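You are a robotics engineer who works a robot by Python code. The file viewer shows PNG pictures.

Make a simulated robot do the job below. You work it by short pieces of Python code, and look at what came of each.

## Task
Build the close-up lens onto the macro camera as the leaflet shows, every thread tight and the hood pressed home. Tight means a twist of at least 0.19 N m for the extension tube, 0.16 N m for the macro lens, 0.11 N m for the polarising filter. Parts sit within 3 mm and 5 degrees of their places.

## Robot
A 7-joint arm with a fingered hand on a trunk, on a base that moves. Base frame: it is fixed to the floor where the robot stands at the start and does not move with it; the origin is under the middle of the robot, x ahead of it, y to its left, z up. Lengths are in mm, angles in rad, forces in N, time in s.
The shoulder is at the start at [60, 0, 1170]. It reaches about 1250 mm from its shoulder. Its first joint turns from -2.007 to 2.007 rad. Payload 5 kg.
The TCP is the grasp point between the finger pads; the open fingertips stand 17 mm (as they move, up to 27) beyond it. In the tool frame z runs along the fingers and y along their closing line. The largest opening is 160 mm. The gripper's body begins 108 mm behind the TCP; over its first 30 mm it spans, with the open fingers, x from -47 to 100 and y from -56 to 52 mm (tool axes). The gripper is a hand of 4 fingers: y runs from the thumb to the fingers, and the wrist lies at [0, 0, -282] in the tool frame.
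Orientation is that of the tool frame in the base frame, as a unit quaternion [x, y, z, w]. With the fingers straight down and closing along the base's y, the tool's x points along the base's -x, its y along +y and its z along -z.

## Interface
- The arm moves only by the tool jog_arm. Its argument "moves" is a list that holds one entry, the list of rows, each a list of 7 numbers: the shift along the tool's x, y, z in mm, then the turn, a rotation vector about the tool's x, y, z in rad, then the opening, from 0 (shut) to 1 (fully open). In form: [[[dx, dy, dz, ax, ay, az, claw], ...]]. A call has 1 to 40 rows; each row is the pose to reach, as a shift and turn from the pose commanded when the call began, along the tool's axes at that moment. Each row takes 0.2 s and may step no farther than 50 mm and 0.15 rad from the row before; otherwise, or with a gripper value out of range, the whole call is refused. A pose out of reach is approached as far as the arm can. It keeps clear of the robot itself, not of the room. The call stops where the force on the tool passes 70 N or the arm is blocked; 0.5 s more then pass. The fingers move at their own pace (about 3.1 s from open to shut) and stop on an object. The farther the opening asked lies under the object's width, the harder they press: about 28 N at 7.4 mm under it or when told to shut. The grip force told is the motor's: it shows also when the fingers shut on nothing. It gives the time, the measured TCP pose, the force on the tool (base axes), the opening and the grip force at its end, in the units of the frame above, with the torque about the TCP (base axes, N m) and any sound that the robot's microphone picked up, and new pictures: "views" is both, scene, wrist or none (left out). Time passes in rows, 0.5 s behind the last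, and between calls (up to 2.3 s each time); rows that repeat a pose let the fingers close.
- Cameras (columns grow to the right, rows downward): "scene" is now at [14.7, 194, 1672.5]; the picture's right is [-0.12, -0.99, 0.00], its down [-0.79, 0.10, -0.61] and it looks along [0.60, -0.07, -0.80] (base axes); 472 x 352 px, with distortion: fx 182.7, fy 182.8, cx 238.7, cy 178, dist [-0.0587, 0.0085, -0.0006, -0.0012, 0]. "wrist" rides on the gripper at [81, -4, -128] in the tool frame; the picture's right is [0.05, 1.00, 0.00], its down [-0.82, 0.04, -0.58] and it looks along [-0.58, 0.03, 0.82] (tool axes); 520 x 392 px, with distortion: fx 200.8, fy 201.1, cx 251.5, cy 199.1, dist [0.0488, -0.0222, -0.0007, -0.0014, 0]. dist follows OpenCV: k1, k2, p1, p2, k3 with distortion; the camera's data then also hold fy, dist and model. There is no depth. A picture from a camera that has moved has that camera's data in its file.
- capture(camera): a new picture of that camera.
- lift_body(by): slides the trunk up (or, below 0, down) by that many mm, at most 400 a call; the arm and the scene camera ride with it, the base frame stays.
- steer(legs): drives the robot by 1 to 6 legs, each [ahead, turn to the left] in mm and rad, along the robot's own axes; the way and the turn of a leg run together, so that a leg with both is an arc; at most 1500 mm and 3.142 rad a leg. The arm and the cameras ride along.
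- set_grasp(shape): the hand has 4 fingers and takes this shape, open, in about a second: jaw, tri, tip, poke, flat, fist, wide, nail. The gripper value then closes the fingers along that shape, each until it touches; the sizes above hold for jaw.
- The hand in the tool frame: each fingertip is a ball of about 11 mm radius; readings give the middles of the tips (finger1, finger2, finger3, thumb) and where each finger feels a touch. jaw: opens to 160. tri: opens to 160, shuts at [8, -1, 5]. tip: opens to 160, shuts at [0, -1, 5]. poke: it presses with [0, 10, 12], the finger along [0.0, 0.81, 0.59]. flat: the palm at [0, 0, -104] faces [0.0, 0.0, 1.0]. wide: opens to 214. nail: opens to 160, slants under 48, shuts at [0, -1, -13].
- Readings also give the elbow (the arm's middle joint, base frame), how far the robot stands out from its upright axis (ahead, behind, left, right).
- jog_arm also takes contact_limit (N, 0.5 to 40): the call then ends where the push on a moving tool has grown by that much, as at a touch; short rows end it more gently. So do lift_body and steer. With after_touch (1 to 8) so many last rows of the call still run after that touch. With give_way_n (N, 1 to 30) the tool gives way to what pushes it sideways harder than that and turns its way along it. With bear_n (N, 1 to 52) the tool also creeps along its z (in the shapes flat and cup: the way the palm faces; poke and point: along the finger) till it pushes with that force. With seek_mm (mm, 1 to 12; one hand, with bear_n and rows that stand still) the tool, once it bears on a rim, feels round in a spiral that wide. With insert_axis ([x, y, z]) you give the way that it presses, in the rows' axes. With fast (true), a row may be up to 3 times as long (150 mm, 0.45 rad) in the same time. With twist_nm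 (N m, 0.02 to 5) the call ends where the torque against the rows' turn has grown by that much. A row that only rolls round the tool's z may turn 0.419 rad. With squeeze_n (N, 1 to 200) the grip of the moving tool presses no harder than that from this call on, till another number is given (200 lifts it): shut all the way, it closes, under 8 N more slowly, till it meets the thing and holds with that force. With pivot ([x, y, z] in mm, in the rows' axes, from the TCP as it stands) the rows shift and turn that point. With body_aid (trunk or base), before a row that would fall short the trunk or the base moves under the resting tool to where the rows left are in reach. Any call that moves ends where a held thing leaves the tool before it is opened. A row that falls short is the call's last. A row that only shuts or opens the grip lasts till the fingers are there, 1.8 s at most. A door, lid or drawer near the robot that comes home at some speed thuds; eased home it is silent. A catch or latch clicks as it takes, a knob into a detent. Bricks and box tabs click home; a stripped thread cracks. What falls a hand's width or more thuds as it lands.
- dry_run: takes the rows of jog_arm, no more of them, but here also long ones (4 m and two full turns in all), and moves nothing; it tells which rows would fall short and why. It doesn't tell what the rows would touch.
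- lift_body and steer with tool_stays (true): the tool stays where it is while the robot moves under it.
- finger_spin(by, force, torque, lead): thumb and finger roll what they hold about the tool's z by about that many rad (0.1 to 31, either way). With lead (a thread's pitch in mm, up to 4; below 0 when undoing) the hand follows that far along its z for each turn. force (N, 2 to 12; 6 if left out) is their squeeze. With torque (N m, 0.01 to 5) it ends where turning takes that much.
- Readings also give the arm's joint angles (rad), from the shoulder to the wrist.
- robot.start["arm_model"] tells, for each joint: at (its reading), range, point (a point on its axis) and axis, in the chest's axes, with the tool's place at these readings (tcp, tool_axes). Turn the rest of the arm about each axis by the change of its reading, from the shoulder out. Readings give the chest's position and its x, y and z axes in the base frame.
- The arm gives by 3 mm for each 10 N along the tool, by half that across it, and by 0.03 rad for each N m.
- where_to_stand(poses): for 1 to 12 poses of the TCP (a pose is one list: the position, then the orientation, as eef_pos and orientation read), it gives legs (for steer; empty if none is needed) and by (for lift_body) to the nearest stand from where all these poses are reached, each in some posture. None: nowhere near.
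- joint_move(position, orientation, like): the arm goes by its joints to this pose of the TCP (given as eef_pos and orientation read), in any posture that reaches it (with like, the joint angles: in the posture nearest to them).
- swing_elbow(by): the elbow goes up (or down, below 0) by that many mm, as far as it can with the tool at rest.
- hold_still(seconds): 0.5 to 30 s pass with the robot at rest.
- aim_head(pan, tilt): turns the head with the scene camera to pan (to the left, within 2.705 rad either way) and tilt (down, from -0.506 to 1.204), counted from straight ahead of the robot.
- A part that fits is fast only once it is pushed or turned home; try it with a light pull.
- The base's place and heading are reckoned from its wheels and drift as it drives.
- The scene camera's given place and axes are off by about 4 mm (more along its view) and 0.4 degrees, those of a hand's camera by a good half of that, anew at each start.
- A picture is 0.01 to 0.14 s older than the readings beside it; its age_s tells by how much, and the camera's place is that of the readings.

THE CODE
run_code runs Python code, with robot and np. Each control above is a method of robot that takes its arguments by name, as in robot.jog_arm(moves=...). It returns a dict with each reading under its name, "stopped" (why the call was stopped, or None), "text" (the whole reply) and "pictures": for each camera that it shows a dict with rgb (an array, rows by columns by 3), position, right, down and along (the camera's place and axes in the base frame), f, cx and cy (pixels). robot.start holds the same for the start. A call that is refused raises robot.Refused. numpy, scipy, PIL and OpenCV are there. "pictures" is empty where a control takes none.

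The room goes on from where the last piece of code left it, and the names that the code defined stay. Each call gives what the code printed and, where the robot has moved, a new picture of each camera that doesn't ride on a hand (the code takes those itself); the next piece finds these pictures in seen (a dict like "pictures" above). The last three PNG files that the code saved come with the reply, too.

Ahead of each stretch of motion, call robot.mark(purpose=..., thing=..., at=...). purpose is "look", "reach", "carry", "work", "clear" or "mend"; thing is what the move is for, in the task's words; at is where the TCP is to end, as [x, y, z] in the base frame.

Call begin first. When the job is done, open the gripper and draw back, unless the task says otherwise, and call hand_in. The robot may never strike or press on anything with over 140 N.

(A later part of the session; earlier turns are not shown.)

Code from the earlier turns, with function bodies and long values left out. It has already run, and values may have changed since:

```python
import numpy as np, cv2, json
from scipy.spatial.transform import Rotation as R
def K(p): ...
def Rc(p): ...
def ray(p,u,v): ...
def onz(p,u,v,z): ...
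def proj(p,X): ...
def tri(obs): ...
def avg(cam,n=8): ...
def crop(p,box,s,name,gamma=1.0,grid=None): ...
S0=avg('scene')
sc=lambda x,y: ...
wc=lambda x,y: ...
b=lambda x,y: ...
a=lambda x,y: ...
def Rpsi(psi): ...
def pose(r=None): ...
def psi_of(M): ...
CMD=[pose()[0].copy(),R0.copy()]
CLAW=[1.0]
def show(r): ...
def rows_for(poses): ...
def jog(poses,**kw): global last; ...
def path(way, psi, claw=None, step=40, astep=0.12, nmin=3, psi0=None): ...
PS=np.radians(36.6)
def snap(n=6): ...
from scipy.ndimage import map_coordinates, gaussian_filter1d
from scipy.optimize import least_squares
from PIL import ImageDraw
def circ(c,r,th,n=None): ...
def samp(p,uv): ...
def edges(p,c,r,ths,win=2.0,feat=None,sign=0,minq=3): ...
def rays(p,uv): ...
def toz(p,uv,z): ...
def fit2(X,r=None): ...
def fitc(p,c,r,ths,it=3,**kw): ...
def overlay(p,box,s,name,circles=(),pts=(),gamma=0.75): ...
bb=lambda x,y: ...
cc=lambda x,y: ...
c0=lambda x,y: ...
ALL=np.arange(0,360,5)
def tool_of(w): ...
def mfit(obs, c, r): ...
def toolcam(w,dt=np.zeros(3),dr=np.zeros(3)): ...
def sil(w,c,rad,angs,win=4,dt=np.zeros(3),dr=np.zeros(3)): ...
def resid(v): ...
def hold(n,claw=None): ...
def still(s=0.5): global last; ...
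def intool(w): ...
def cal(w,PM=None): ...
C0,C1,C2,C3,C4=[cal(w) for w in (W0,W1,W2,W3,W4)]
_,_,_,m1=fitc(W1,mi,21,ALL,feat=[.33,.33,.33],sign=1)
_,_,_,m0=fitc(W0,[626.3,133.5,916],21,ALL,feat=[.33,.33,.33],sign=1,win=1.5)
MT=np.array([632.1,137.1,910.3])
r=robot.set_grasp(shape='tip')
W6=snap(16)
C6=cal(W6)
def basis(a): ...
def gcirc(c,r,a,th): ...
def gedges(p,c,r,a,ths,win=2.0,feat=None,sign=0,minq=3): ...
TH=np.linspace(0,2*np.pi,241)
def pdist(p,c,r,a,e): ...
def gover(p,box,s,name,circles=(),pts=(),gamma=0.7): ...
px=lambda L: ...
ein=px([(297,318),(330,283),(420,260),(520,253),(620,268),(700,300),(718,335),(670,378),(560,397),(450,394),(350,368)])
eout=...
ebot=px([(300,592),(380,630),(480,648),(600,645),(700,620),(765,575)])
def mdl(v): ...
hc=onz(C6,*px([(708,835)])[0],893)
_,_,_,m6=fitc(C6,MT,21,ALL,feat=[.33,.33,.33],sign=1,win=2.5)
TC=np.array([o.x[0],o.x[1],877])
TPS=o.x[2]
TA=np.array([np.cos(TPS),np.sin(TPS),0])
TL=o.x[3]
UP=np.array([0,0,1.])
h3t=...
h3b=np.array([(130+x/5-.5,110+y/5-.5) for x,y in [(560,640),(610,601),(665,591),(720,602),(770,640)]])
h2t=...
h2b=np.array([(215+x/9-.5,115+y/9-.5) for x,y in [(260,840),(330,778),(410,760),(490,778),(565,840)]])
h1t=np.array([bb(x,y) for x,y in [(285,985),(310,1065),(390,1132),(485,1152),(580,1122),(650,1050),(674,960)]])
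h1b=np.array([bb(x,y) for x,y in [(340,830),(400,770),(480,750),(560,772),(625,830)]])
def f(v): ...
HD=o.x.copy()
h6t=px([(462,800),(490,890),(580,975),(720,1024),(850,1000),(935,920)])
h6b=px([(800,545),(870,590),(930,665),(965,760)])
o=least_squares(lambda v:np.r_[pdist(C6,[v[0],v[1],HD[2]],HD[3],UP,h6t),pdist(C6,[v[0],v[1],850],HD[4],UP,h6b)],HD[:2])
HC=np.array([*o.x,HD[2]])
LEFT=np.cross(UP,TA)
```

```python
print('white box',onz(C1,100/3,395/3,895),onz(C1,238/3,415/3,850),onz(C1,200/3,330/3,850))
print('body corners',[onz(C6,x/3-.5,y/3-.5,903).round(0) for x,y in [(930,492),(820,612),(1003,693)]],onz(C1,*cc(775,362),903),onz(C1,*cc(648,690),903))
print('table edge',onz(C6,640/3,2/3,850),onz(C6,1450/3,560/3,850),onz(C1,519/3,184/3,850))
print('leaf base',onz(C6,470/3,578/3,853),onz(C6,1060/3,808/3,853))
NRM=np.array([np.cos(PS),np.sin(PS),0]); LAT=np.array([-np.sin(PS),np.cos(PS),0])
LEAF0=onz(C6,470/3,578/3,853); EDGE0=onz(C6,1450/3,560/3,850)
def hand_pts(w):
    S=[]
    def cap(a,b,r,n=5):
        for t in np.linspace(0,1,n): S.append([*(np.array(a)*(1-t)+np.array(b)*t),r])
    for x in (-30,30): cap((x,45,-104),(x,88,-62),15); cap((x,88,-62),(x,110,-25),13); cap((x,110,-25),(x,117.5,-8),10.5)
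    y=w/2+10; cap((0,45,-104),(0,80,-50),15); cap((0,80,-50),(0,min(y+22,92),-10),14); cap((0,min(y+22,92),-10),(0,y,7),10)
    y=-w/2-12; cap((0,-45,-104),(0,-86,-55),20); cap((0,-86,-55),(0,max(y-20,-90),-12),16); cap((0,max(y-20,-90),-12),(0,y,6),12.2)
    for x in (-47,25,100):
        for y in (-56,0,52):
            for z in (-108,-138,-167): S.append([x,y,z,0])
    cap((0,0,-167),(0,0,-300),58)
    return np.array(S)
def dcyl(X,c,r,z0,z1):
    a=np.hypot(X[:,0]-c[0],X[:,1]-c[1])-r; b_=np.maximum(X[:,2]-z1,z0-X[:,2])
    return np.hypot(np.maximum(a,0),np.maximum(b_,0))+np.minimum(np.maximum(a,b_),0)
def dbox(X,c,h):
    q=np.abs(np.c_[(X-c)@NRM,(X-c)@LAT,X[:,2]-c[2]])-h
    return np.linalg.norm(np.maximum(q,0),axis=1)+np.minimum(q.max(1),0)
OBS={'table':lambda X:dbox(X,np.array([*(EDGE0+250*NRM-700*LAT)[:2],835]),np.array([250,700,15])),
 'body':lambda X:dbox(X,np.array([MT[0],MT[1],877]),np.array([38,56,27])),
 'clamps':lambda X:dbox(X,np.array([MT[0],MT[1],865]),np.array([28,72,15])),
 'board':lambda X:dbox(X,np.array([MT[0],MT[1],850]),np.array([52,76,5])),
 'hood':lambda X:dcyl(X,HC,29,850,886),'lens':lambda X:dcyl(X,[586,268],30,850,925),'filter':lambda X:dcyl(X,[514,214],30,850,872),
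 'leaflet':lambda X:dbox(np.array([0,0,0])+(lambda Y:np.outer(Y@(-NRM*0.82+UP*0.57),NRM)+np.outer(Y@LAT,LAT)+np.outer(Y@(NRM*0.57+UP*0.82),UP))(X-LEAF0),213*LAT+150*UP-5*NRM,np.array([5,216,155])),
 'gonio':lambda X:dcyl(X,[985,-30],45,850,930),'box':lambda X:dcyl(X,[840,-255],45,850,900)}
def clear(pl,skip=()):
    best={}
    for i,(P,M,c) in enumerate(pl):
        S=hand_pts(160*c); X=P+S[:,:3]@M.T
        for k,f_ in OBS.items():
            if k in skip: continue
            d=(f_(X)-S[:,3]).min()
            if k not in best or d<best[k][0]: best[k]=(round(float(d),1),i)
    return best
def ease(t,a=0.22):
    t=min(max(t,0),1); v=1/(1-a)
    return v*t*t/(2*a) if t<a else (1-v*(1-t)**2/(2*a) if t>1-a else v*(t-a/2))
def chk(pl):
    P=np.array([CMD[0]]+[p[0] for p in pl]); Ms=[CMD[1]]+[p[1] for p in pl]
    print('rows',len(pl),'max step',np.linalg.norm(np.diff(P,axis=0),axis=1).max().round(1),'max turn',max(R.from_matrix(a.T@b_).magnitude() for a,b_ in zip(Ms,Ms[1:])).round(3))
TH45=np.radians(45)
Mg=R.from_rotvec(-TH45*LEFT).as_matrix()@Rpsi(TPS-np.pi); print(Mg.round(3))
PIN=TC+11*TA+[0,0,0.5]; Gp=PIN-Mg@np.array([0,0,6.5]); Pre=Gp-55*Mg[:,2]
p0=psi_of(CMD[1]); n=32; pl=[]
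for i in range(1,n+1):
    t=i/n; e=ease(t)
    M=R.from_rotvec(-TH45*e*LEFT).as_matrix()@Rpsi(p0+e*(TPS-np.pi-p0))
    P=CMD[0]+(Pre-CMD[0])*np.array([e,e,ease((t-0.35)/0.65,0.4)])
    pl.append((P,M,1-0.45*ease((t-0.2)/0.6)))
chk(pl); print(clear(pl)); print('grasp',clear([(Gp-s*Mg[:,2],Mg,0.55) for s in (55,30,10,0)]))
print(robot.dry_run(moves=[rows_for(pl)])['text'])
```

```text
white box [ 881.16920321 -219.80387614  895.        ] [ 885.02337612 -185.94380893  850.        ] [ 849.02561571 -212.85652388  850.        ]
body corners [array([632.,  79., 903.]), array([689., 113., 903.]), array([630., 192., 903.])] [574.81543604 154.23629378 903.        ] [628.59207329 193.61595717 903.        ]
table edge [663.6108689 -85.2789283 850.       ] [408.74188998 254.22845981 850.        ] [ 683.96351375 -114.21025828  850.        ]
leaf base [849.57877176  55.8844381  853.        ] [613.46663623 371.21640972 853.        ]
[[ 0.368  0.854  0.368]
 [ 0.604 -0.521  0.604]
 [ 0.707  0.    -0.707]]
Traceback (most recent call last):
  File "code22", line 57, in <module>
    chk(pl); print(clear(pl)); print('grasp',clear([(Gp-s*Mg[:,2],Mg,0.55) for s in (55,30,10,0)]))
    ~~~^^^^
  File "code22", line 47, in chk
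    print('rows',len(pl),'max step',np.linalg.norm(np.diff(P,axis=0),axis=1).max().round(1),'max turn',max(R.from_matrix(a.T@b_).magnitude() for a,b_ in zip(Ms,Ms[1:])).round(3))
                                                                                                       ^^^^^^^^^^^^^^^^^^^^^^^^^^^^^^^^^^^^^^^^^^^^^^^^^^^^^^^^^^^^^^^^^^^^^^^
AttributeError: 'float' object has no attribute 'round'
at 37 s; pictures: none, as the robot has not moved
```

```python
def rows_for(poses):
    P0,M0=CMD; out=[]; prev=np.zeros(3)
    for P,M,c in poses:
        rv=R.from_matrix(M0.T@M).as_rotvec(); a=np.linalg.norm(rv)
        if a>1e-9:
            cand=[rv/a*(a+2*np.pi*k) for k in (-2,-1,0,1)]; rv=min(cand,key=lambda x:np.linalg.norm(x-prev))
        prev=rv; out.append([*map(float,M0.T@(np.array(P)-P0)),*map(float,rv),float(c)])
    return out
def chk(pl):
    A=np.vstack([np.zeros(7),rows_for(pl)]); D=np.diff(A,axis=0)
    print('rows',len(pl),'max step %.1f'%np.linalg.norm(D[:,:3],axis=1).max(),'max turn %.3f'%np.linalg.norm(D[:,3:6],axis=1).max())
OBS['box']=lambda X:dcyl(X,[890,-225],50,850,905)
chk(pl); print(clear(pl)); print('grasp',clear([(Gp-s*Mg[:,2],Mg,0.55) for s in (55,30,10,0)]))
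print(robot.dry_run(moves=[rows_for(pl)])['text'])
```

```text
rows 32 max step 5.9 max turn 0.140
{'table': (44.9, 31), 'body': (54.1, 29), 'clamps': (55.8, 29), 'board': (68.8, 26), 'hood': (60.0, 31), 'lens': (122.0, 5), 'filter': (142.7, 0), 'leaflet': (113.0, 22), 'gonio': (90.6, 29), 'box': (77.6, 31)}
grasp {'table': (6.0, 3), 'body': (34.4, 3), 'clamps': (20.0, 3), 'board': (30.8, 3), 'hood': (19.0, 3), 'lens': (198.3, 3), 'filter': (196.4, 3), 'leaflet': (70.8, 3), 'gonio': (64.2, 3), 'box': (77.6, 0)}
every row is in reach
fingertips at the last pose, as now bent (base frame): [[845.0, -67.0, 948.0], [815.0, -60.0, 916.0], [822.0, -104.0, 907.0], [665.0, 31.0, 916.0]]
at 37 s; pictures: scene
```

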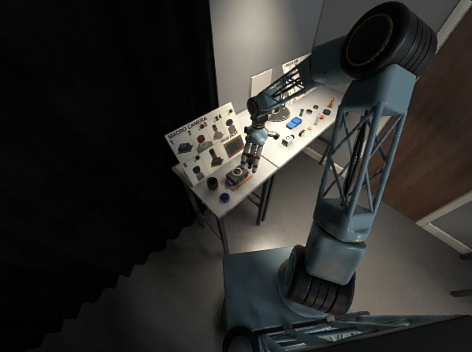

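```python
robot.mark(purpose='mend',thing='extension tube',at=[float(x) for x in Gp])
r=jog(pl)
W7=snap(12); C7=cal(W7); print(Pre,tool_of(W7)[0],R.from_matrix(Mg.T@tool_of(W7)[1]).as_rotvec())
gover(C7,(130,60,390,290),5,'a.png',[(TC,21,TA),(TC,27,TA),(TC+TL*TA,27,TA),(HC,HD[3],UP)])
crop(W7,(0,0,520,392),2,'b.png',0.8)
```

```text
t 44.1 stop: None | pos [736.7, -18.8, 919.8] psi -121.5 zax [ 0.3709  0.6016 -0.7075] F [0.4, 0.3, 0.4] M [-0.04, -0.03, 0.0] w 87.5 g 0.1
  tips [[29.9, 121.0, -11.2], [-0.6, 54.0, 5.9], [-29.8, 116.1, -7.0], [-0.4, -56.6, 3.9]] q [0.798, 0.831, 0.609, 1.969, 0.876, 0.442, -0.641]
   {"joints allow a turn about the tool's z of": [3.84, -4.014]}
[736.7524557  -19.65289244 920.98706704] [737.62606193 -18.80101651 921.76233325] [-0.00521266 -0.00192627  0.00183348]
at 44 s; pictures: scene, a.png, b.png
```

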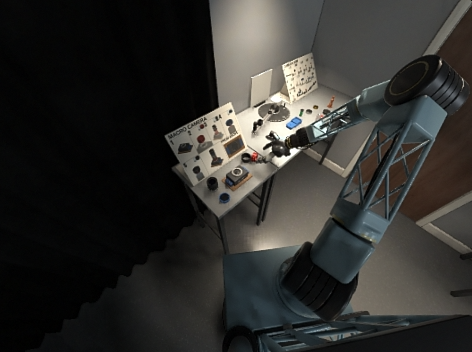

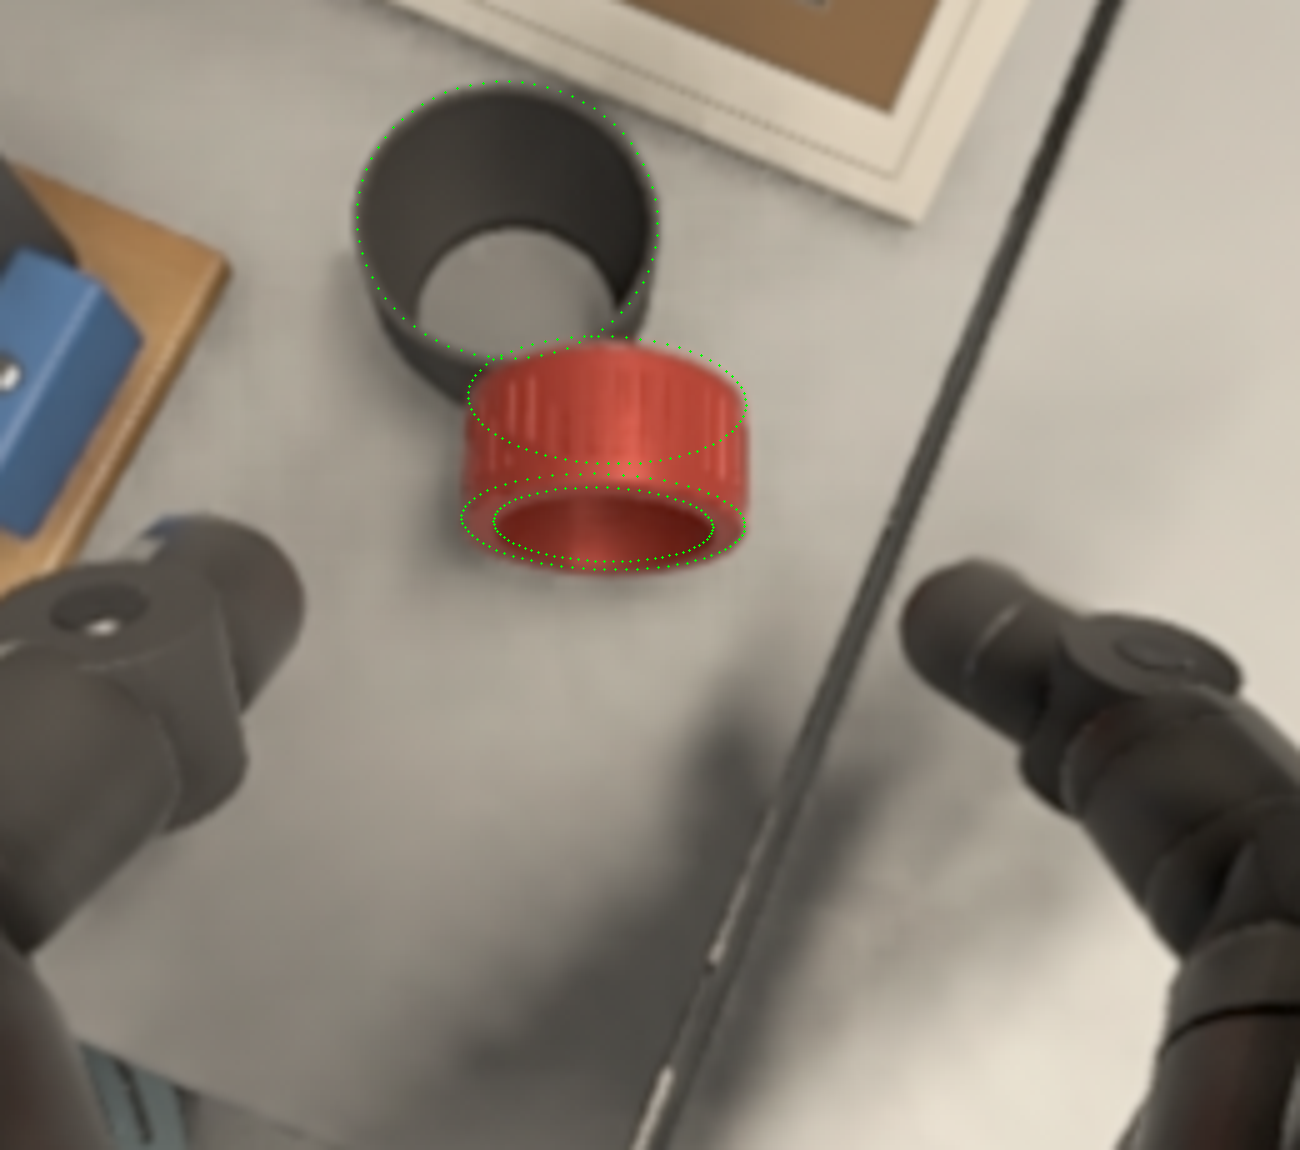

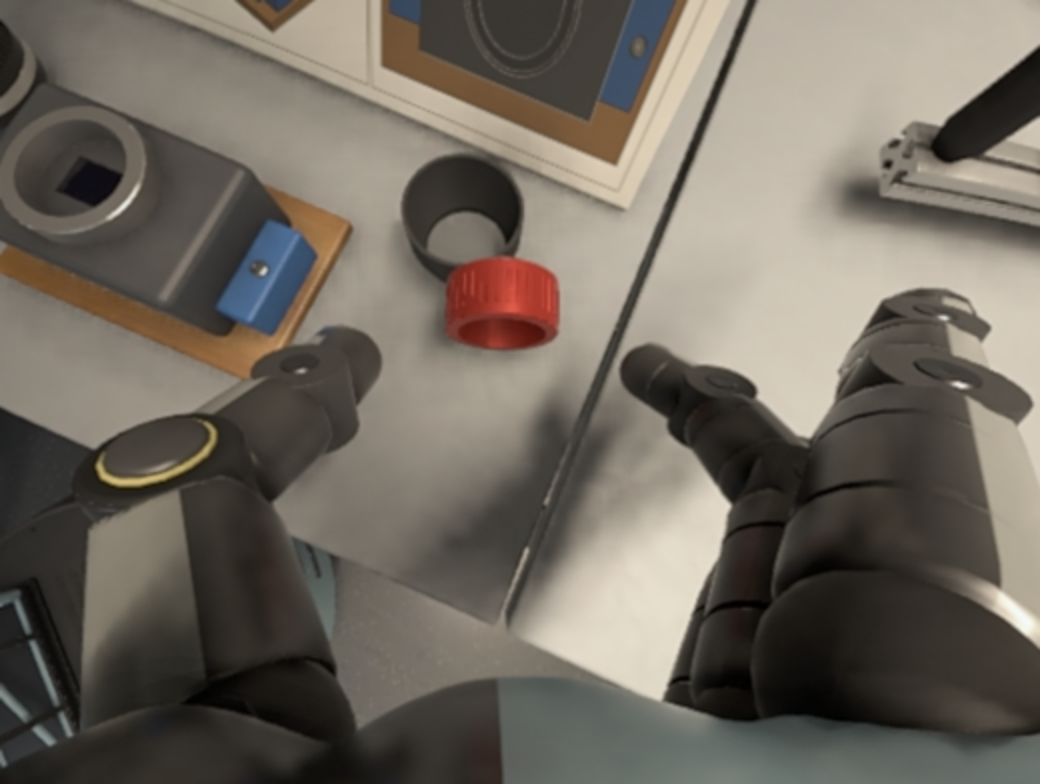

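```python
p7=lambda L:np.array([(130+x/5-.5,60+y/5-.5) for x,y in L])
ein7=gedges(C7,TC,21,TA,np.r_[-70:71:10],win=2.5,feat=[1,0,0],sign=1)
eo7=gedges(C7,TC,27,TA,np.r_[100:261:10],win=2.5,feat=[0,.5,.5],sign=1)
eb7=gedges(C7,TC+TL*TA,27,TA,np.r_[-75:76:10],win=2.5,feat=[1,-.5,-.5],sign=-1)
def f(v):
    a=np.array([np.cos(v[2]),np.sin(v[2]),0]); c=np.array([v[0],v[1],877.])
    return np.r_[pdist(C7,c,21,a,ein7),pdist(C7,c,27,a,eo7),pdist(C7,c+v[3]*a,27,a,eb7)]
o=least_squares(f,[*TC[:2],TPS,TL],loss='soft_l1',f_scale=.3); print(o.x.round(2),np.degrees(o.x[2]),np.std(o.fun))
TC2=np.array([o.x[0],o.x[1],877.])
err=tool_of(W7)[0]-Pre
PIN=TC2+11.5*TA+[0,0,0.5]; Gp=PIN-Mg@np.array([0,-0.2,5])-0.5*err
print(Gp)
n=6; pl=[(CMD[0]+(Gp-CMD[0])*ease(i/n,.3),Mg,0.55-0.08*i/n) for i in range(1,n+1)]
r=jog(pl,contact_limit=8)
W8=snap(8); C8=cal(W8); print(tool_of(W8)[0])
gover(C8,(150,100,370,280),5,'a.png',[(TC2,21,TA),(TC2,27,TA),(TC2+TL*TA,27,TA)])
```

```text
[753.12   6.94   1.04  24.  ] 59.40018683469993 0.8631780052273113
[757.00500029  13.20596967 880.6479008 ]
t 46.8 stop: None | pos [757.7, 13.5, 881.5] psi -121.5 zax [ 0.3709  0.6016 -0.7075] F [0.2, -0.4, -0.5] M [0.01, 0.01, 0.0] w 75.6 g 0.0
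  tips [[29.7, 124.5, -14.9], [-0.2, 48.0, 6.5], [-30.5, 125.0, -15.3], [-0.2, -51.3, 3.9]] q [0.742, 0.923, 0.623, 1.929, 0.911, 0.363, -0.679]
   {"joints allow a turn about the tool's z of": [3.84, -4.189]}
[759.02386777  13.50705807 881.4098213 ]
at 47 s; pictures: scene, a.png
```

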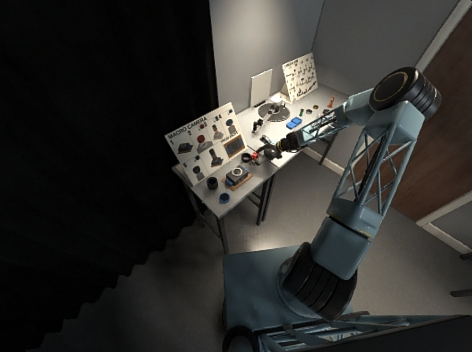

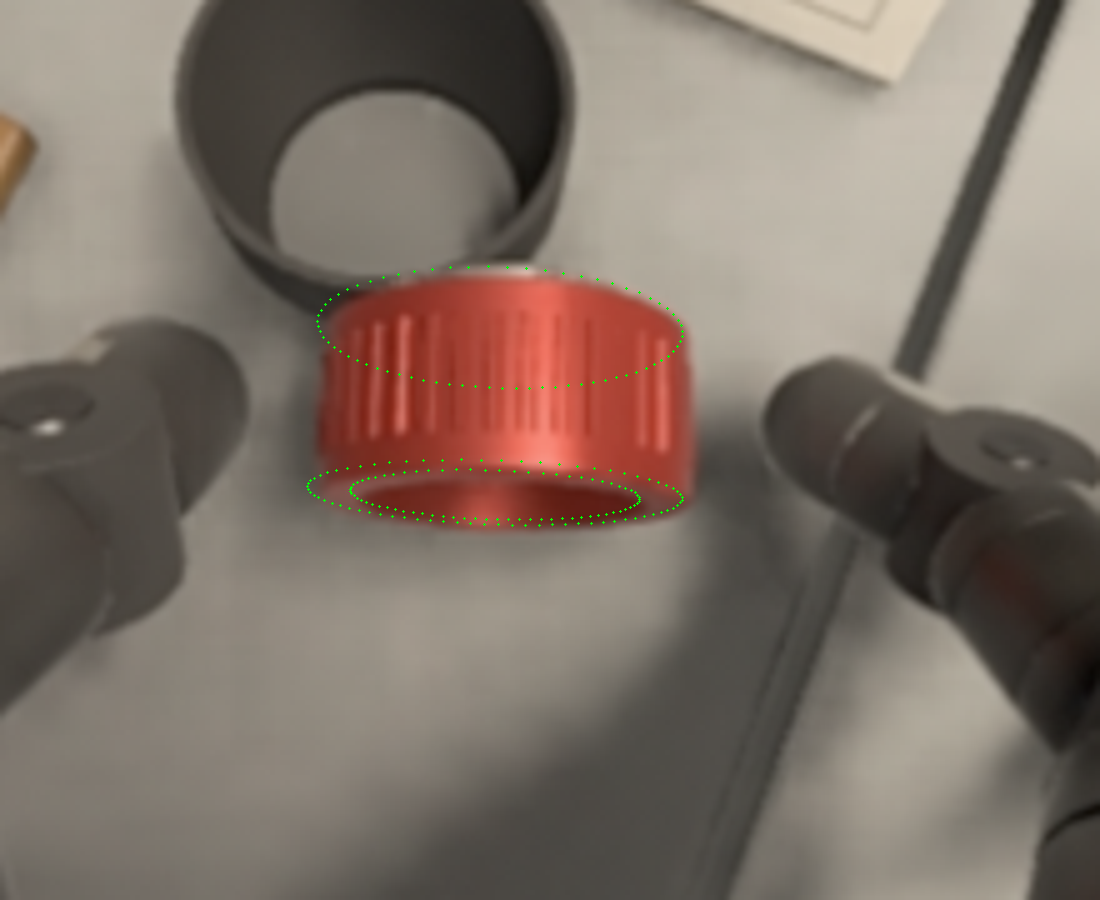

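```python
r=jog(hold(5,0.0),squeeze_n=16)
W9=snap(12); C9=cal(W9); Q9=intool(W9)
gover(C9,(150,100,370,280),5,'a.png',[(TC2,21,TA),(TC2,27,TA),(TC2+TL*TA,27,TA)])
```

```text
t 49.5 stop: None | pos [756.0, 13.6, 882.7] psi -121.0 zax [ 0.374   0.5982 -0.7087] F [0.9, -0.1, 1.0] M [-0.16, -0.22, -0.02] w 48.1 g 16.1
  tips [[30.3, 98.2, 3.0], [0.6, 34.3, 6.4], [-29.6, 98.9, 2.2], [-0.2, -36.5, 4.2]] q [0.745, 0.923, 0.627, 1.932, 0.913, 0.356, -0.684]
   {'mean force': [0.22, -0.21, 0.33], 'touch': [None, [-1.5, 25.8, 6.2], [-37.5, 104.0, 8.4], [1.6, -26.7, 2.1]], "joints allow a turn about the tool's z of": [3.84, -4.189]}
at 50 s; pictures: scene, a.png
```

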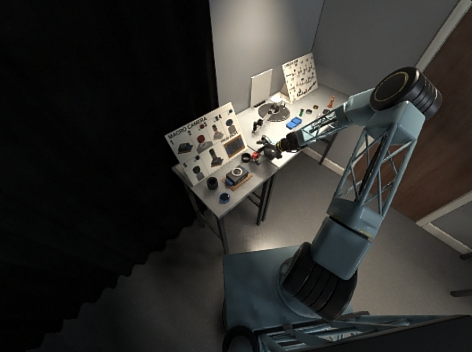

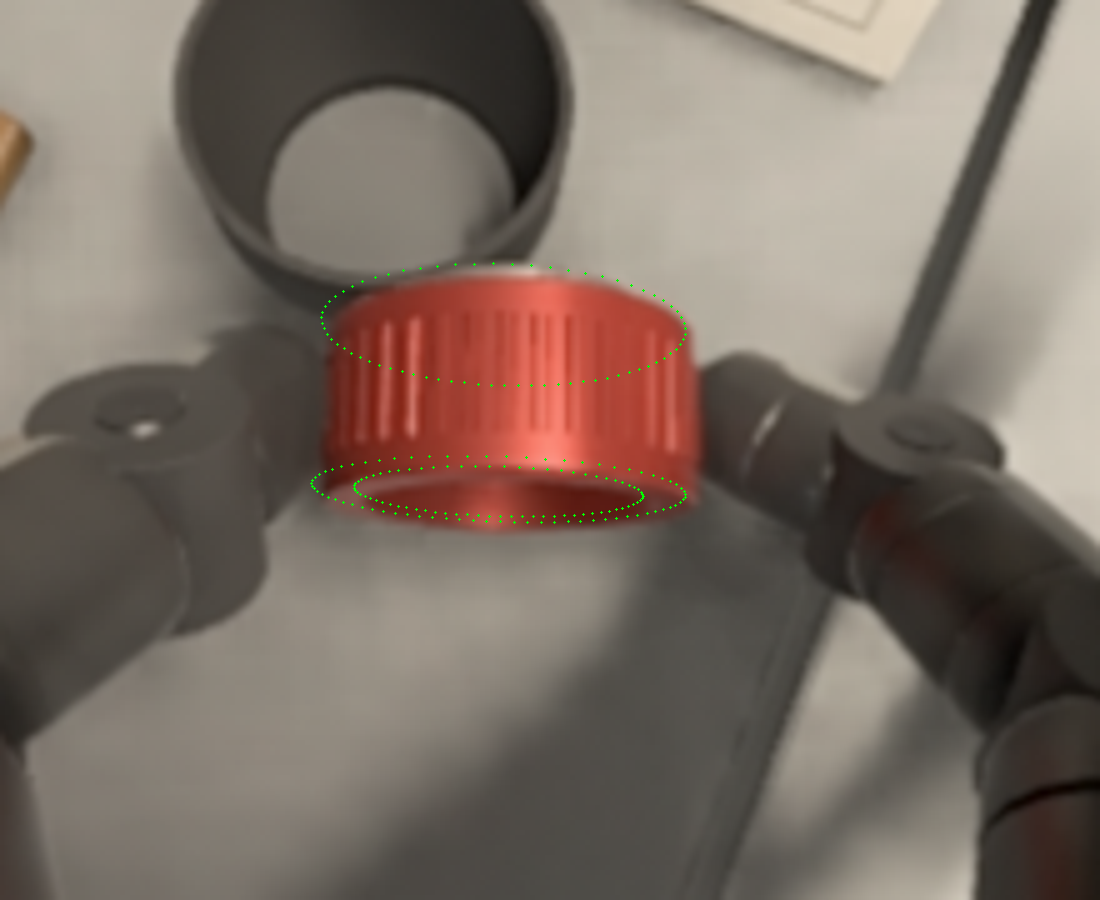

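```python
tgt=CMD[0]-12*TA+[0,0,32]
n=5; pl=[(CMD[0]+(tgt-CMD[0])*ease(i/n,.4),Mg,0.0) for i in range(1,n+1)]
r=jog(pl)
W10=snap(12); Q10=intool(W10)
def fit_tube(Q,c,a,spec,L=24.3):
    c=np.array(c,float); a=np.array(a,float)/np.linalg.norm(a)
    for win in (4,2.5,1.5):
        E=[(s,r_,gedges(Q,c+s*a,r_,a,th,win=win,feat=ft,sign=sg)) for s,r_,th,ft,sg in spec]
        _,e1,e2=basis(a)
        def f(v):
            aa=a+v[3]*e1+v[4]*e2; aa/=np.linalg.norm(aa)
            return np.concatenate([pdist(Q,v[:3]+s*aa,r_,aa,e) for s,r_,e in E if len(e)])
        o=least_squares(f,[*c,0,0],loss='soft_l1',f_scale=.3); c=o.x[:3]; a=a+o.x[3]*e1+o.x[4]*e2; a/=np.linalg.norm(a)
    return c,a,np.std(o.fun),[e for _,_,e in E]
a0=np.array([1,0,1])/2**.5
cT=np.array([0,0,5])-11*a0
gover(Q10,(150,100,370,280),5,'a.png',[(cT,21,a0),(cT,27,a0),(cT+24.3*a0,27,a0),(cT+30.5*a0,21,a0)])
crop(W10,(0,0,520,392),2,'b.png',0.8)
```

```text
t 50.9 stop: None | pos [750.1, 3.4, 912.1] psi -121.5 zax [ 0.372   0.5996 -0.7086] F [0.4, 1.0, 0.0] M [0.01, 0.04, 0.01] w 48.3 g 15.9
  tips [[30.2, 94.8, 4.1], [0.6, 34.3, 6.4], [-30.0, 94.9, 4.7], [-0.2, -36.5, 4.2]] q [0.754, 0.853, 0.614, 1.951, 0.901, 0.408, -0.639]
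   {'touch': [None, [-1.5, 25.1, 7.0], None, [0.4, -27.4, 2.7]], "joints allow a turn about the tool's z of": [3.84, -4.189]}
at 51 s; pictures: scene, a.png, b.png
```

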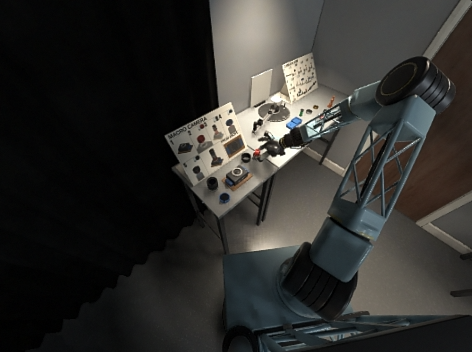

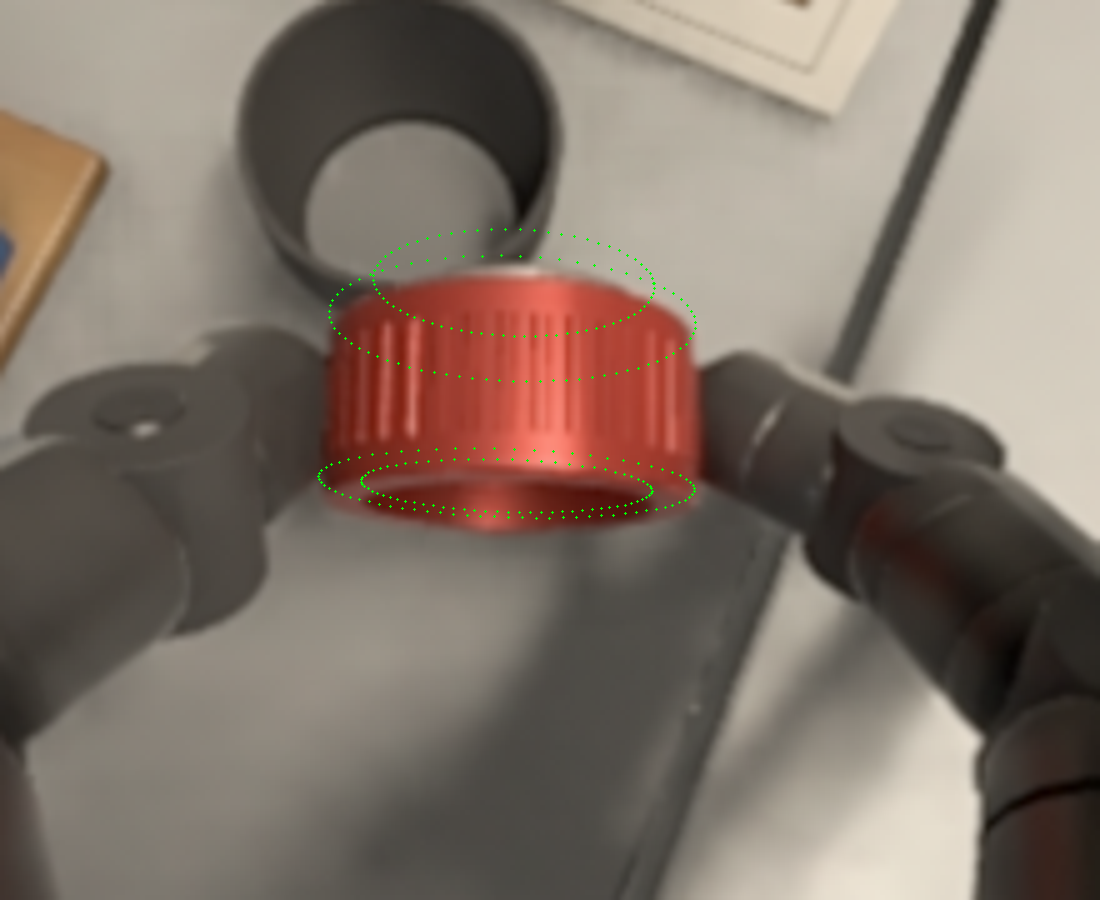

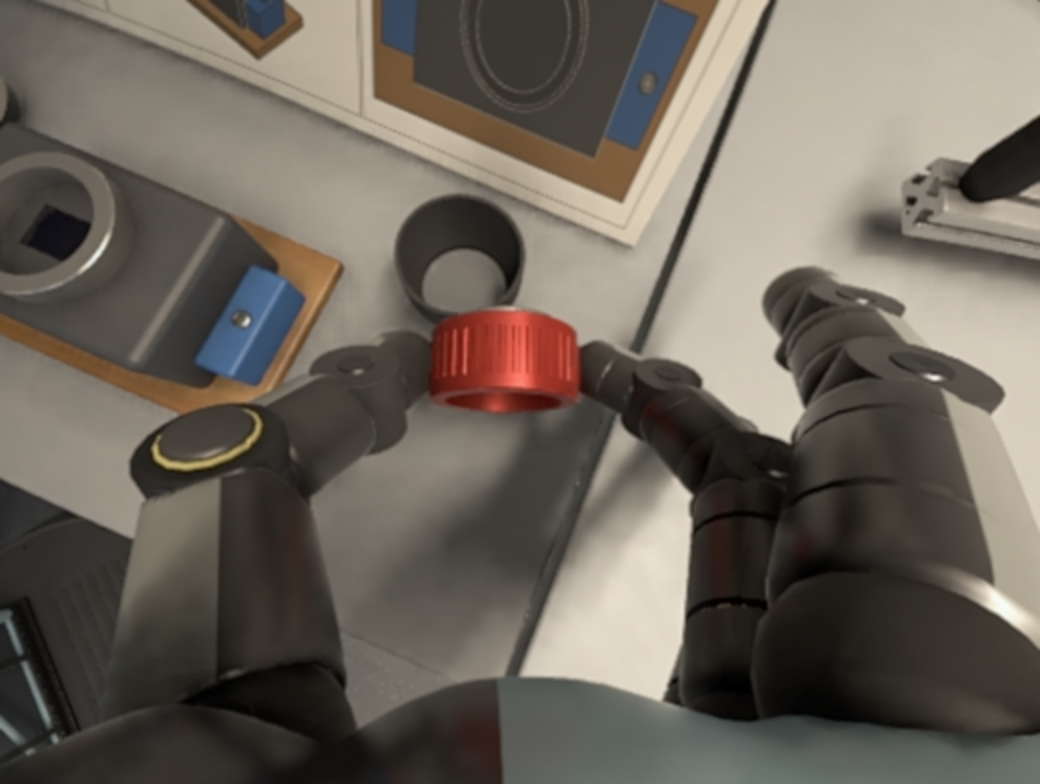

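```python
print(basis(a0))
spec=[(0,21,np.r_[-75:76:8],[1,0,0],1),(0,27,np.r_[100:261:8],[1,-.5,-.5],-1),(24.3,27,np.r_[-85:86:8],[1,-.5,-.5],-1)]
a_,e1_,e2_=basis(a0)
if e1_[2]>0: spec=[(s,r_,th+180,ft,sg) for s,r_,th,ft,sg in spec]
cT,aT,sd,E=fit_tube(Q10,cT+np.array([-2,0,-2]),a0,spec); print(cT.round(2),aT.round(4),sd)
gover(Q10,(205,145,300,215),12,'a.png',[(cT,21,aT),(cT,27,aT),(cT+24.3*aT,27,aT),(cT+28*aT,21,aT)],E)
# expected from the table fit
P,M=tool_of(W9); print('from table',(M.T@(TC2-P)).round(2),(M.T@TA).round(3))
# lens from the scene picture
print('scene bias at mount',onz(S0,*b(565,440),910.4)-MT)
for z in (905,915,925): print(z,onz(S0,*b(268,550),z))
print('lens foot front',onz(S0,*b(275,668),856), 'width',np.linalg.norm(onz(S0,*b(205,590),890)-onz(S0,*b(336,590),890)))
crop(S0,(195,168,235,208),25,'b.png',0.5)
```

```text
(array([0.70710678, 0.        , 0.70710678]), array([ 0.70710678,  0.        , -0.70710678]), array([-0.,  1.,  0.]))
[-11.04   0.55  -1.69] [ 0.7001 -0.0269  0.7135] 0.5702561552812678
from table [-9.08 -1.09 -2.4 ] [ 0.708 -0.004  0.706]
scene bias at mount [ 6.09684525 -7.50775217  0.1       ]
905 [596.66246466 264.78830966 905.        ]
915 [589.07989183 263.86598641 915.        ]
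925 [581.497319   262.94366316 925.        ]
lens foot front [567.72641415 268.36341937 856.        ] width 57.572619316210734
at 51 s; pictures: a.png, b.png
```

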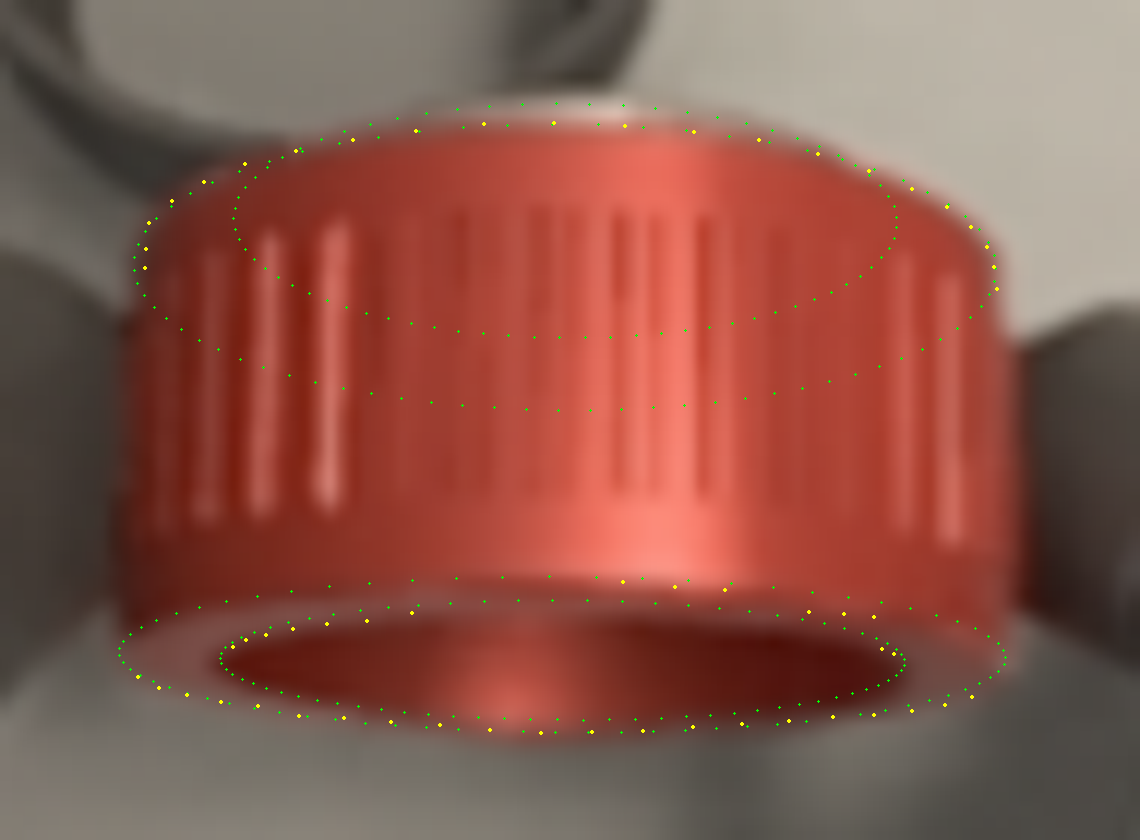

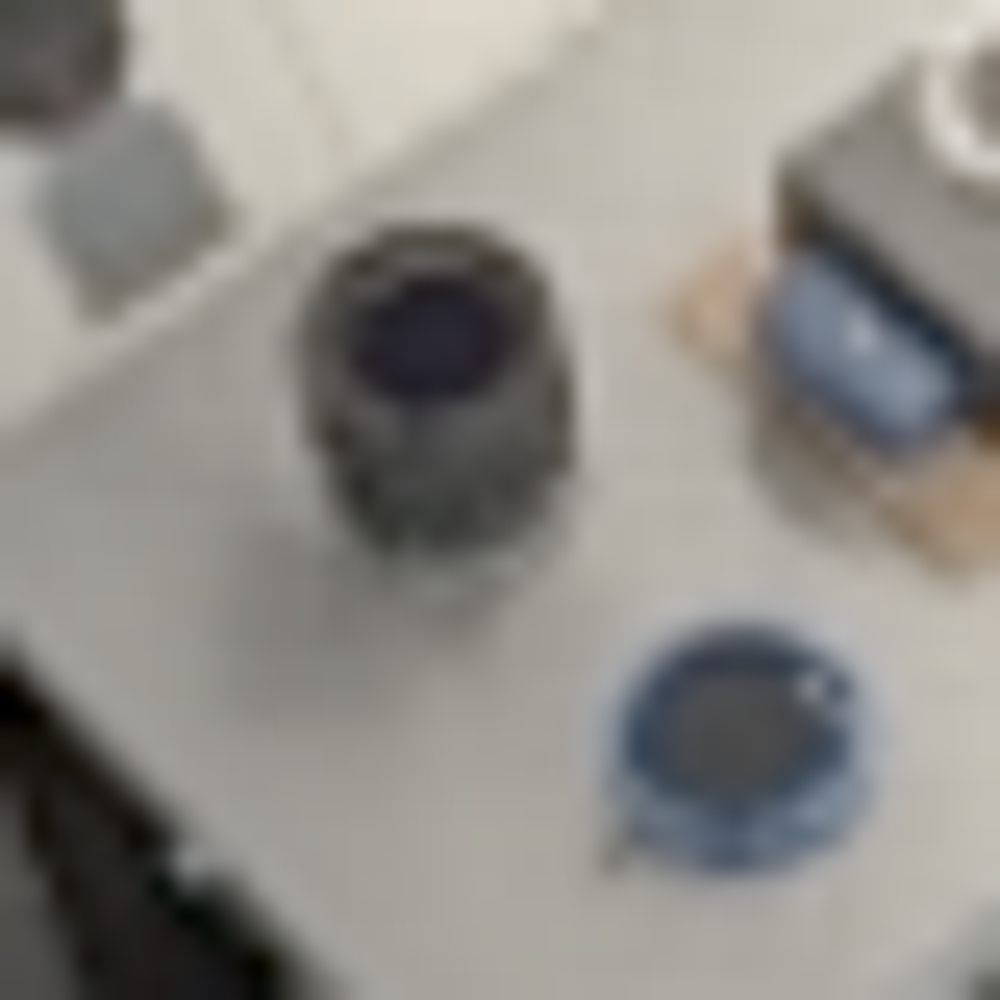

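```python
IDLE=['shut']
def hand_pts(w):
    S=[]
    def cap(a,b,r,n=5):
        for t in np.linspace(0,1,n): S.append([*(np.array(a)*(1-t)+np.array(b)*t),r])
    for x in (-30,30):
        if w<1: cap((x,45,-104),(x,88,-62),15); cap((x,88,-62),(x,97,-20),14); cap((x,97,-20),(x,95,4.5),10.5)
        else: cap((x,45,-104),(x,88,-62),15); cap((x,88,-62),(x,112,-28),14); cap((x,112,-28),(x,125,-15),10.5); cap((x,110,-25),(x,116,-7),10.5)
    w=max(w,52)
    y=w/2+10; cap((0,45,-104),(0,80,-50),15); cap((0,80,-50),(0,min(y+22,92),-10),14); cap((0,min(y+22,92),-10),(0,y,7),10)
    y=-w/2-12; cap((0,-45,-104),(0,-86,-55),20); cap((0,-86,-55),(0,max(y-20,-90),-12),16); cap((0,max(y-20,-90),-12),(0,y,5),12.2)
    for x in (-47,25,100):
        for y in (-56,0,52):
            for z in (-108,-138,-167): S.append([x,y,z,0])
    cap((0,0,-167),(0,0,-300),58)
    return np.array(S)
OBS['lens']=lambda X:dcyl(X,[581,271],30,850,926)
MT=np.array([632.4,137.9,910.4])
cT=np.array([-10.0,0.55,-2.7]); LT=28.3
def align(M,a):   # smallest turn of M that brings tool vector a to straight down
    v=M@a; ax=np.cross(v,-UP); s=np.linalg.norm(ax)
    return R.from_rotvec(ax/s*np.arctan2(s,-v[2])).as_matrix()@M if s>1e-9 else M
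PF=np.radians(-25)
def lean(psi,th): return Rpsi(psi)@R.from_rotvec([0,th,0]).as_matrix()
print(np.abs(lean(TPS-np.pi,TH45)-Mg).max())
Mp=align(lean(PF,-TH45),aT); print(Mp.round(3),Mp@aT)
Hov=MT+[0,0,LT+22]-Mp@cT; print(Hov)
corr=R.from_matrix(lean(PF,-TH45).T@Mp).as_rotvec()
pp=path([(CMD[0][0]-10,CMD[0][1],985),(Hov[0],Hov[1],990),Hov],0,step=14.5,astep=9,psi0=0)
n=len(pp); pl=[]
for i,(P,_,_) in enumerate(pp):
    e=ease((i+1)/(n-1)); M=lean(TPS-np.pi+e*(PF-TPS+np.pi),TH45*(1-2*e))@R.from_rotvec(e*corr).as_matrix(); pl.append((P,M,0.0))
chk(pl); print(clear(pl)); print('seated',clear([(Hov-[0,0,26],Mp,c) for c in (0,0.45)]))
print(robot.dry_run(moves=[rows_for(pl)])['text'])
```

```text
1.1102230246251565e-16
[[-0.639  0.423  0.643]
 [ 0.319  0.906 -0.279]
 [-0.7    0.027 -0.714]] [-1.72568456e-17  1.45709735e-17 -1.00000000e+00]
[627.51410471 139.83789614 951.75768007]
rows 27 max step 14.5 max turn 0.117
{'table': (28.9, 0), 'body': (31.0, 26), 'clamps': (54.5, 0), 'board': (67.4, 26), 'hood': (30.6, 0), 'lens': (24.3, 26), 'filter': (86.8, 26), 'leaflet': (76.7, 26), 'gonio': (84.8, 1), 'box': (99.2, 0)}
seated {'table': (43.6, 0), 'body': (5.0, 0), 'clamps': (29.5, 0), 'board': (42.8, 0), 'hood': (120.0, 0), 'lens': (6.0, 1), 'filter': (60.8, 0), 'leaflet': (54.3, 1), 'gonio': (328.6, 0), 'box': (363.0, 1)}
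every row is in reach
fingertips at the last pose, as now bent (base frame): [[651.0, 235.0, 931.0], [646.0, 170.0, 949.0], [690.0, 216.0, 973.0], [615.0, 106.0, 948.0]]
at 51 s; pictures: scene
```

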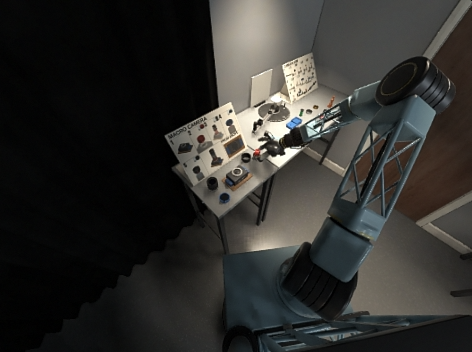

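```python
for d in (-45,-35,-25,-10,0,10,20,35):
    Mx=align(lean(np.radians(d),-TH45),aT); Px=MT+[0,0,LT-4]-Mx@cT
    c=clear([(Px,Mx,c) for c in (0,0.45)]); print(d,{k:c[k] for k in('body','lens','leaflet','clamps')})
print('upright sweep')
for d in range(110,-250,-20):
    c=clear([(MT+[0,0,17],Rpsi(np.radians(d)),c) for c in (0,0.45)]); print(d,{k:c[k] for k in('body','lens','leaflet','hood')})
```

```text
-45 {'body': (5.0, 0), 'lens': (8.2, 0), 'leaflet': (33.0, 1), 'clamps': (30.2, 0)}
-35 {'body': (5.0, 0), 'lens': (16.2, 1), 'leaflet': (42.3, 1), 'clamps': (29.9, 0)}
-25 {'body': (5.0, 0), 'lens': (6.0, 1), 'leaflet': (54.3, 1), 'clamps': (29.5, 0)}
-10 {'body': (4.7, 1), 'lens': (-12.2, 1), 'leaflet': (75.1, 1), 'clamps': (25.9, 0)}
0 {'body': (4.7, 1), 'lens': (-17.7, 1), 'leaflet': (86.7, 0), 'clamps': (21.5, 0)}
10 {'body': (4.7, 1), 'lens': (-17.7, 1), 'leaflet': (96.7, 0), 'clamps': (23.3, 0)}
20 {'body': (4.7, 1), 'lens': (-1.8, 1), 'leaflet': (108.2, 0), 'clamps': (25.0, 0)}
35 {'body': (4.7, 1), 'lens': (15.7, 0), 'leaflet': (127.4, 0), 'clamps': (23.5, 0)}
upright sweep
110 {'body': (6.2, 0), 'lens': (104.8, 0), 'leaflet': (82.7, 1), 'hood': (86.2, 1)}
90 {'body': (6.2, 0), 'lens': (71.4, 0), 'leaflet': (91.4, 1), 'hood': (69.6, 1)}
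70 {'body': (6.2, 1), 'lens': (37.0, 0), 'leaflet': (105.4, 1), 'hood': (60.8, 1)}
50 {'body': (6.2, 1), 'lens': (2.5, 1), 'leaflet': (121.1, 1), 'hood': (62.4, 1)}
30 {'body': (6.2, 1), 'lens': (-2.1, 1), 'leaflet': (98.8, 0), 'hood': (73.8, 1)}
10 {'body': (6.2, 1), 'lens': (-2.1, 1), 'leaflet': (74.2, 1), 'hood': (92.1, 1)}
-10 {'body': (6.2, 1), 'lens': (6.0, 1), 'leaflet': (52.0, 1), 'hood': (109.1, 1)}
-30 {'body': (6.2, 0), 'lens': (40.7, 0), 'leaflet': (39.5, 1), 'hood': (115.3, 0)}
-50 {'body': (6.2, 0), 'lens': (75.3, 0), 'leaflet': (39.6, 1), 'hood': (83.2, 0)}
-70 {'body': (6.2, 0), 'lens': (104.7, 0), 'leaflet': (38.1, 1), 'hood': (53.4, 0)}
-90 {'body': (6.2, 0), 'lens': (88.1, 0), 'leaflet': (46.4, 1), 'hood': (35.0, 0)}
-110 {'body': (6.2, 1), 'lens': (65.7, 1), 'leaflet': (65.9, 1), 'hood': (35.4, 0)}
-130 {'body': (6.2, 1), 'lens': (44.9, 1), 'leaflet': (90.2, 0), 'hood': (33.3, 0)}
-150 {'body': (6.2, 1), 'lens': (32.1, 1), 'leaflet': (116.7, 0), 'hood': (38.5, 0)}
-170 {'body': (6.2, 1), 'lens': (32.9, 1), 'leaflet': (111.2, 1), 'hood': (61.5, 0)}
-190 {'body': (6.2, 1), 'lens': (46.9, 1), 'leaflet': (95.6, 1), 'hood': (92.7, 0)}
-210 {'body': (6.2, 0), 'lens': (68.2, 1), 'leaflet': (84.9, 1), 'hood': (118.1, 0)}
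-230 {'body': (6.2, 0), 'lens': (90.4, 0), 'leaflet': (80.5, 1), 'hood': (104.4, 1)}
at 51 s; pictures: none, as the robot has not moved
```

```python
PF=np.radians(-33)
Mp=align(lean(PF,-TH45),aT); Hov=MT+[0,0,LT+18]-Mp@cT
corr=R.from_matrix(lean(PF,-TH45).T@Mp).as_rotvec()
pp=path([(CMD[0][0]-10,CMD[0][1],980),(Hov[0],Hov[1],985),Hov],0,step=15.5,astep=9,psi0=0)
n=len(pp); pl=[]
for i,(P,_,_) in enumerate(pp):
    e=ease((i+1)/(n-1)); M=lean(TPS-np.pi+e*(PF-TPS+np.pi),TH45*(1-2*e))@R.from_rotvec(e*corr).as_matrix(); pl.append((P,M,0.0))
chk(pl); print(clear(pl))
d=robot.dry_run(moves=[rows_for(pl)])['text']; print(d)
assert 'every row' in d
robot.mark(purpose='carry',thing='extension tube',at=[float(x) for x in Hov-[0,0,18]])
r=jog(pl)
W11=snap(16); C11=cal(W11); Q11=intool(W11); P,M=tool_of(W11); print(Hov,P,R.from_matrix(Mp.T@M).as_rotvec())
cW=P+M@cT; aW=M@aT
gover(C11,(190,105,320,225),9,'a.png',[(cW,27,aW),(cW+24.3*aW,27,aW),(cW+28.3*aW,20.5,aW),(MT,21.1,UP),(MT,27.8,UP)])
crop(W11,(0,0,520,392),2,'b.png',0.7)
```

```text
rows 25 max step 15.3 max turn 0.120
{'table': (29.1, 0), 'body': (27.0, 24), 'clamps': (51.5, 24), 'board': (66.3, 24), 'hood': (30.7, 0), 'lens': (30.8, 24), 'filter': (82.8, 24), 'leaflet': (67.5, 24), 'gonio': (84.8, 1), 'box': (99.3, 0)}
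every row is in reach
fingertips at the last pose, as now bent (base frame): [[665.0, 232.0, 927.0], [650.0, 168.0, 945.0], [700.0, 207.0, 969.0], [610.0, 109.0, 944.0]]
t 56.0 stop: None | pos [628.0, 141.8, 948.6] psi -34.6 zax [ 0.5991 -0.3649 -0.7127] F [0.6, -0.1, -1.3] M [0.0, 0.05, -0.01] w 47.8 g 15.7
  tips [[30.2, 94.8, 4.1], [0.6, 34.3, 6.4], [-30.0, 94.9, 4.7], [-0.2, -36.5, 4.2]] q [-1.038, 0.616, -0.56, 2.311, -1.698, 0.393, 1.278]
   {'touch': [None, [-1.0, 26.1, 6.5], None, [0.8, -26.1, 3.2]], "joints allow a turn about the tool's z of": [1.745, -5.585]}
[627.83135692 140.49902187 947.75768007] [627.97274017 144.30755251 948.01421896] [-0.0056618   0.00014187  0.00054819]
at 56 s; pictures: scene, a.png, b.png
```

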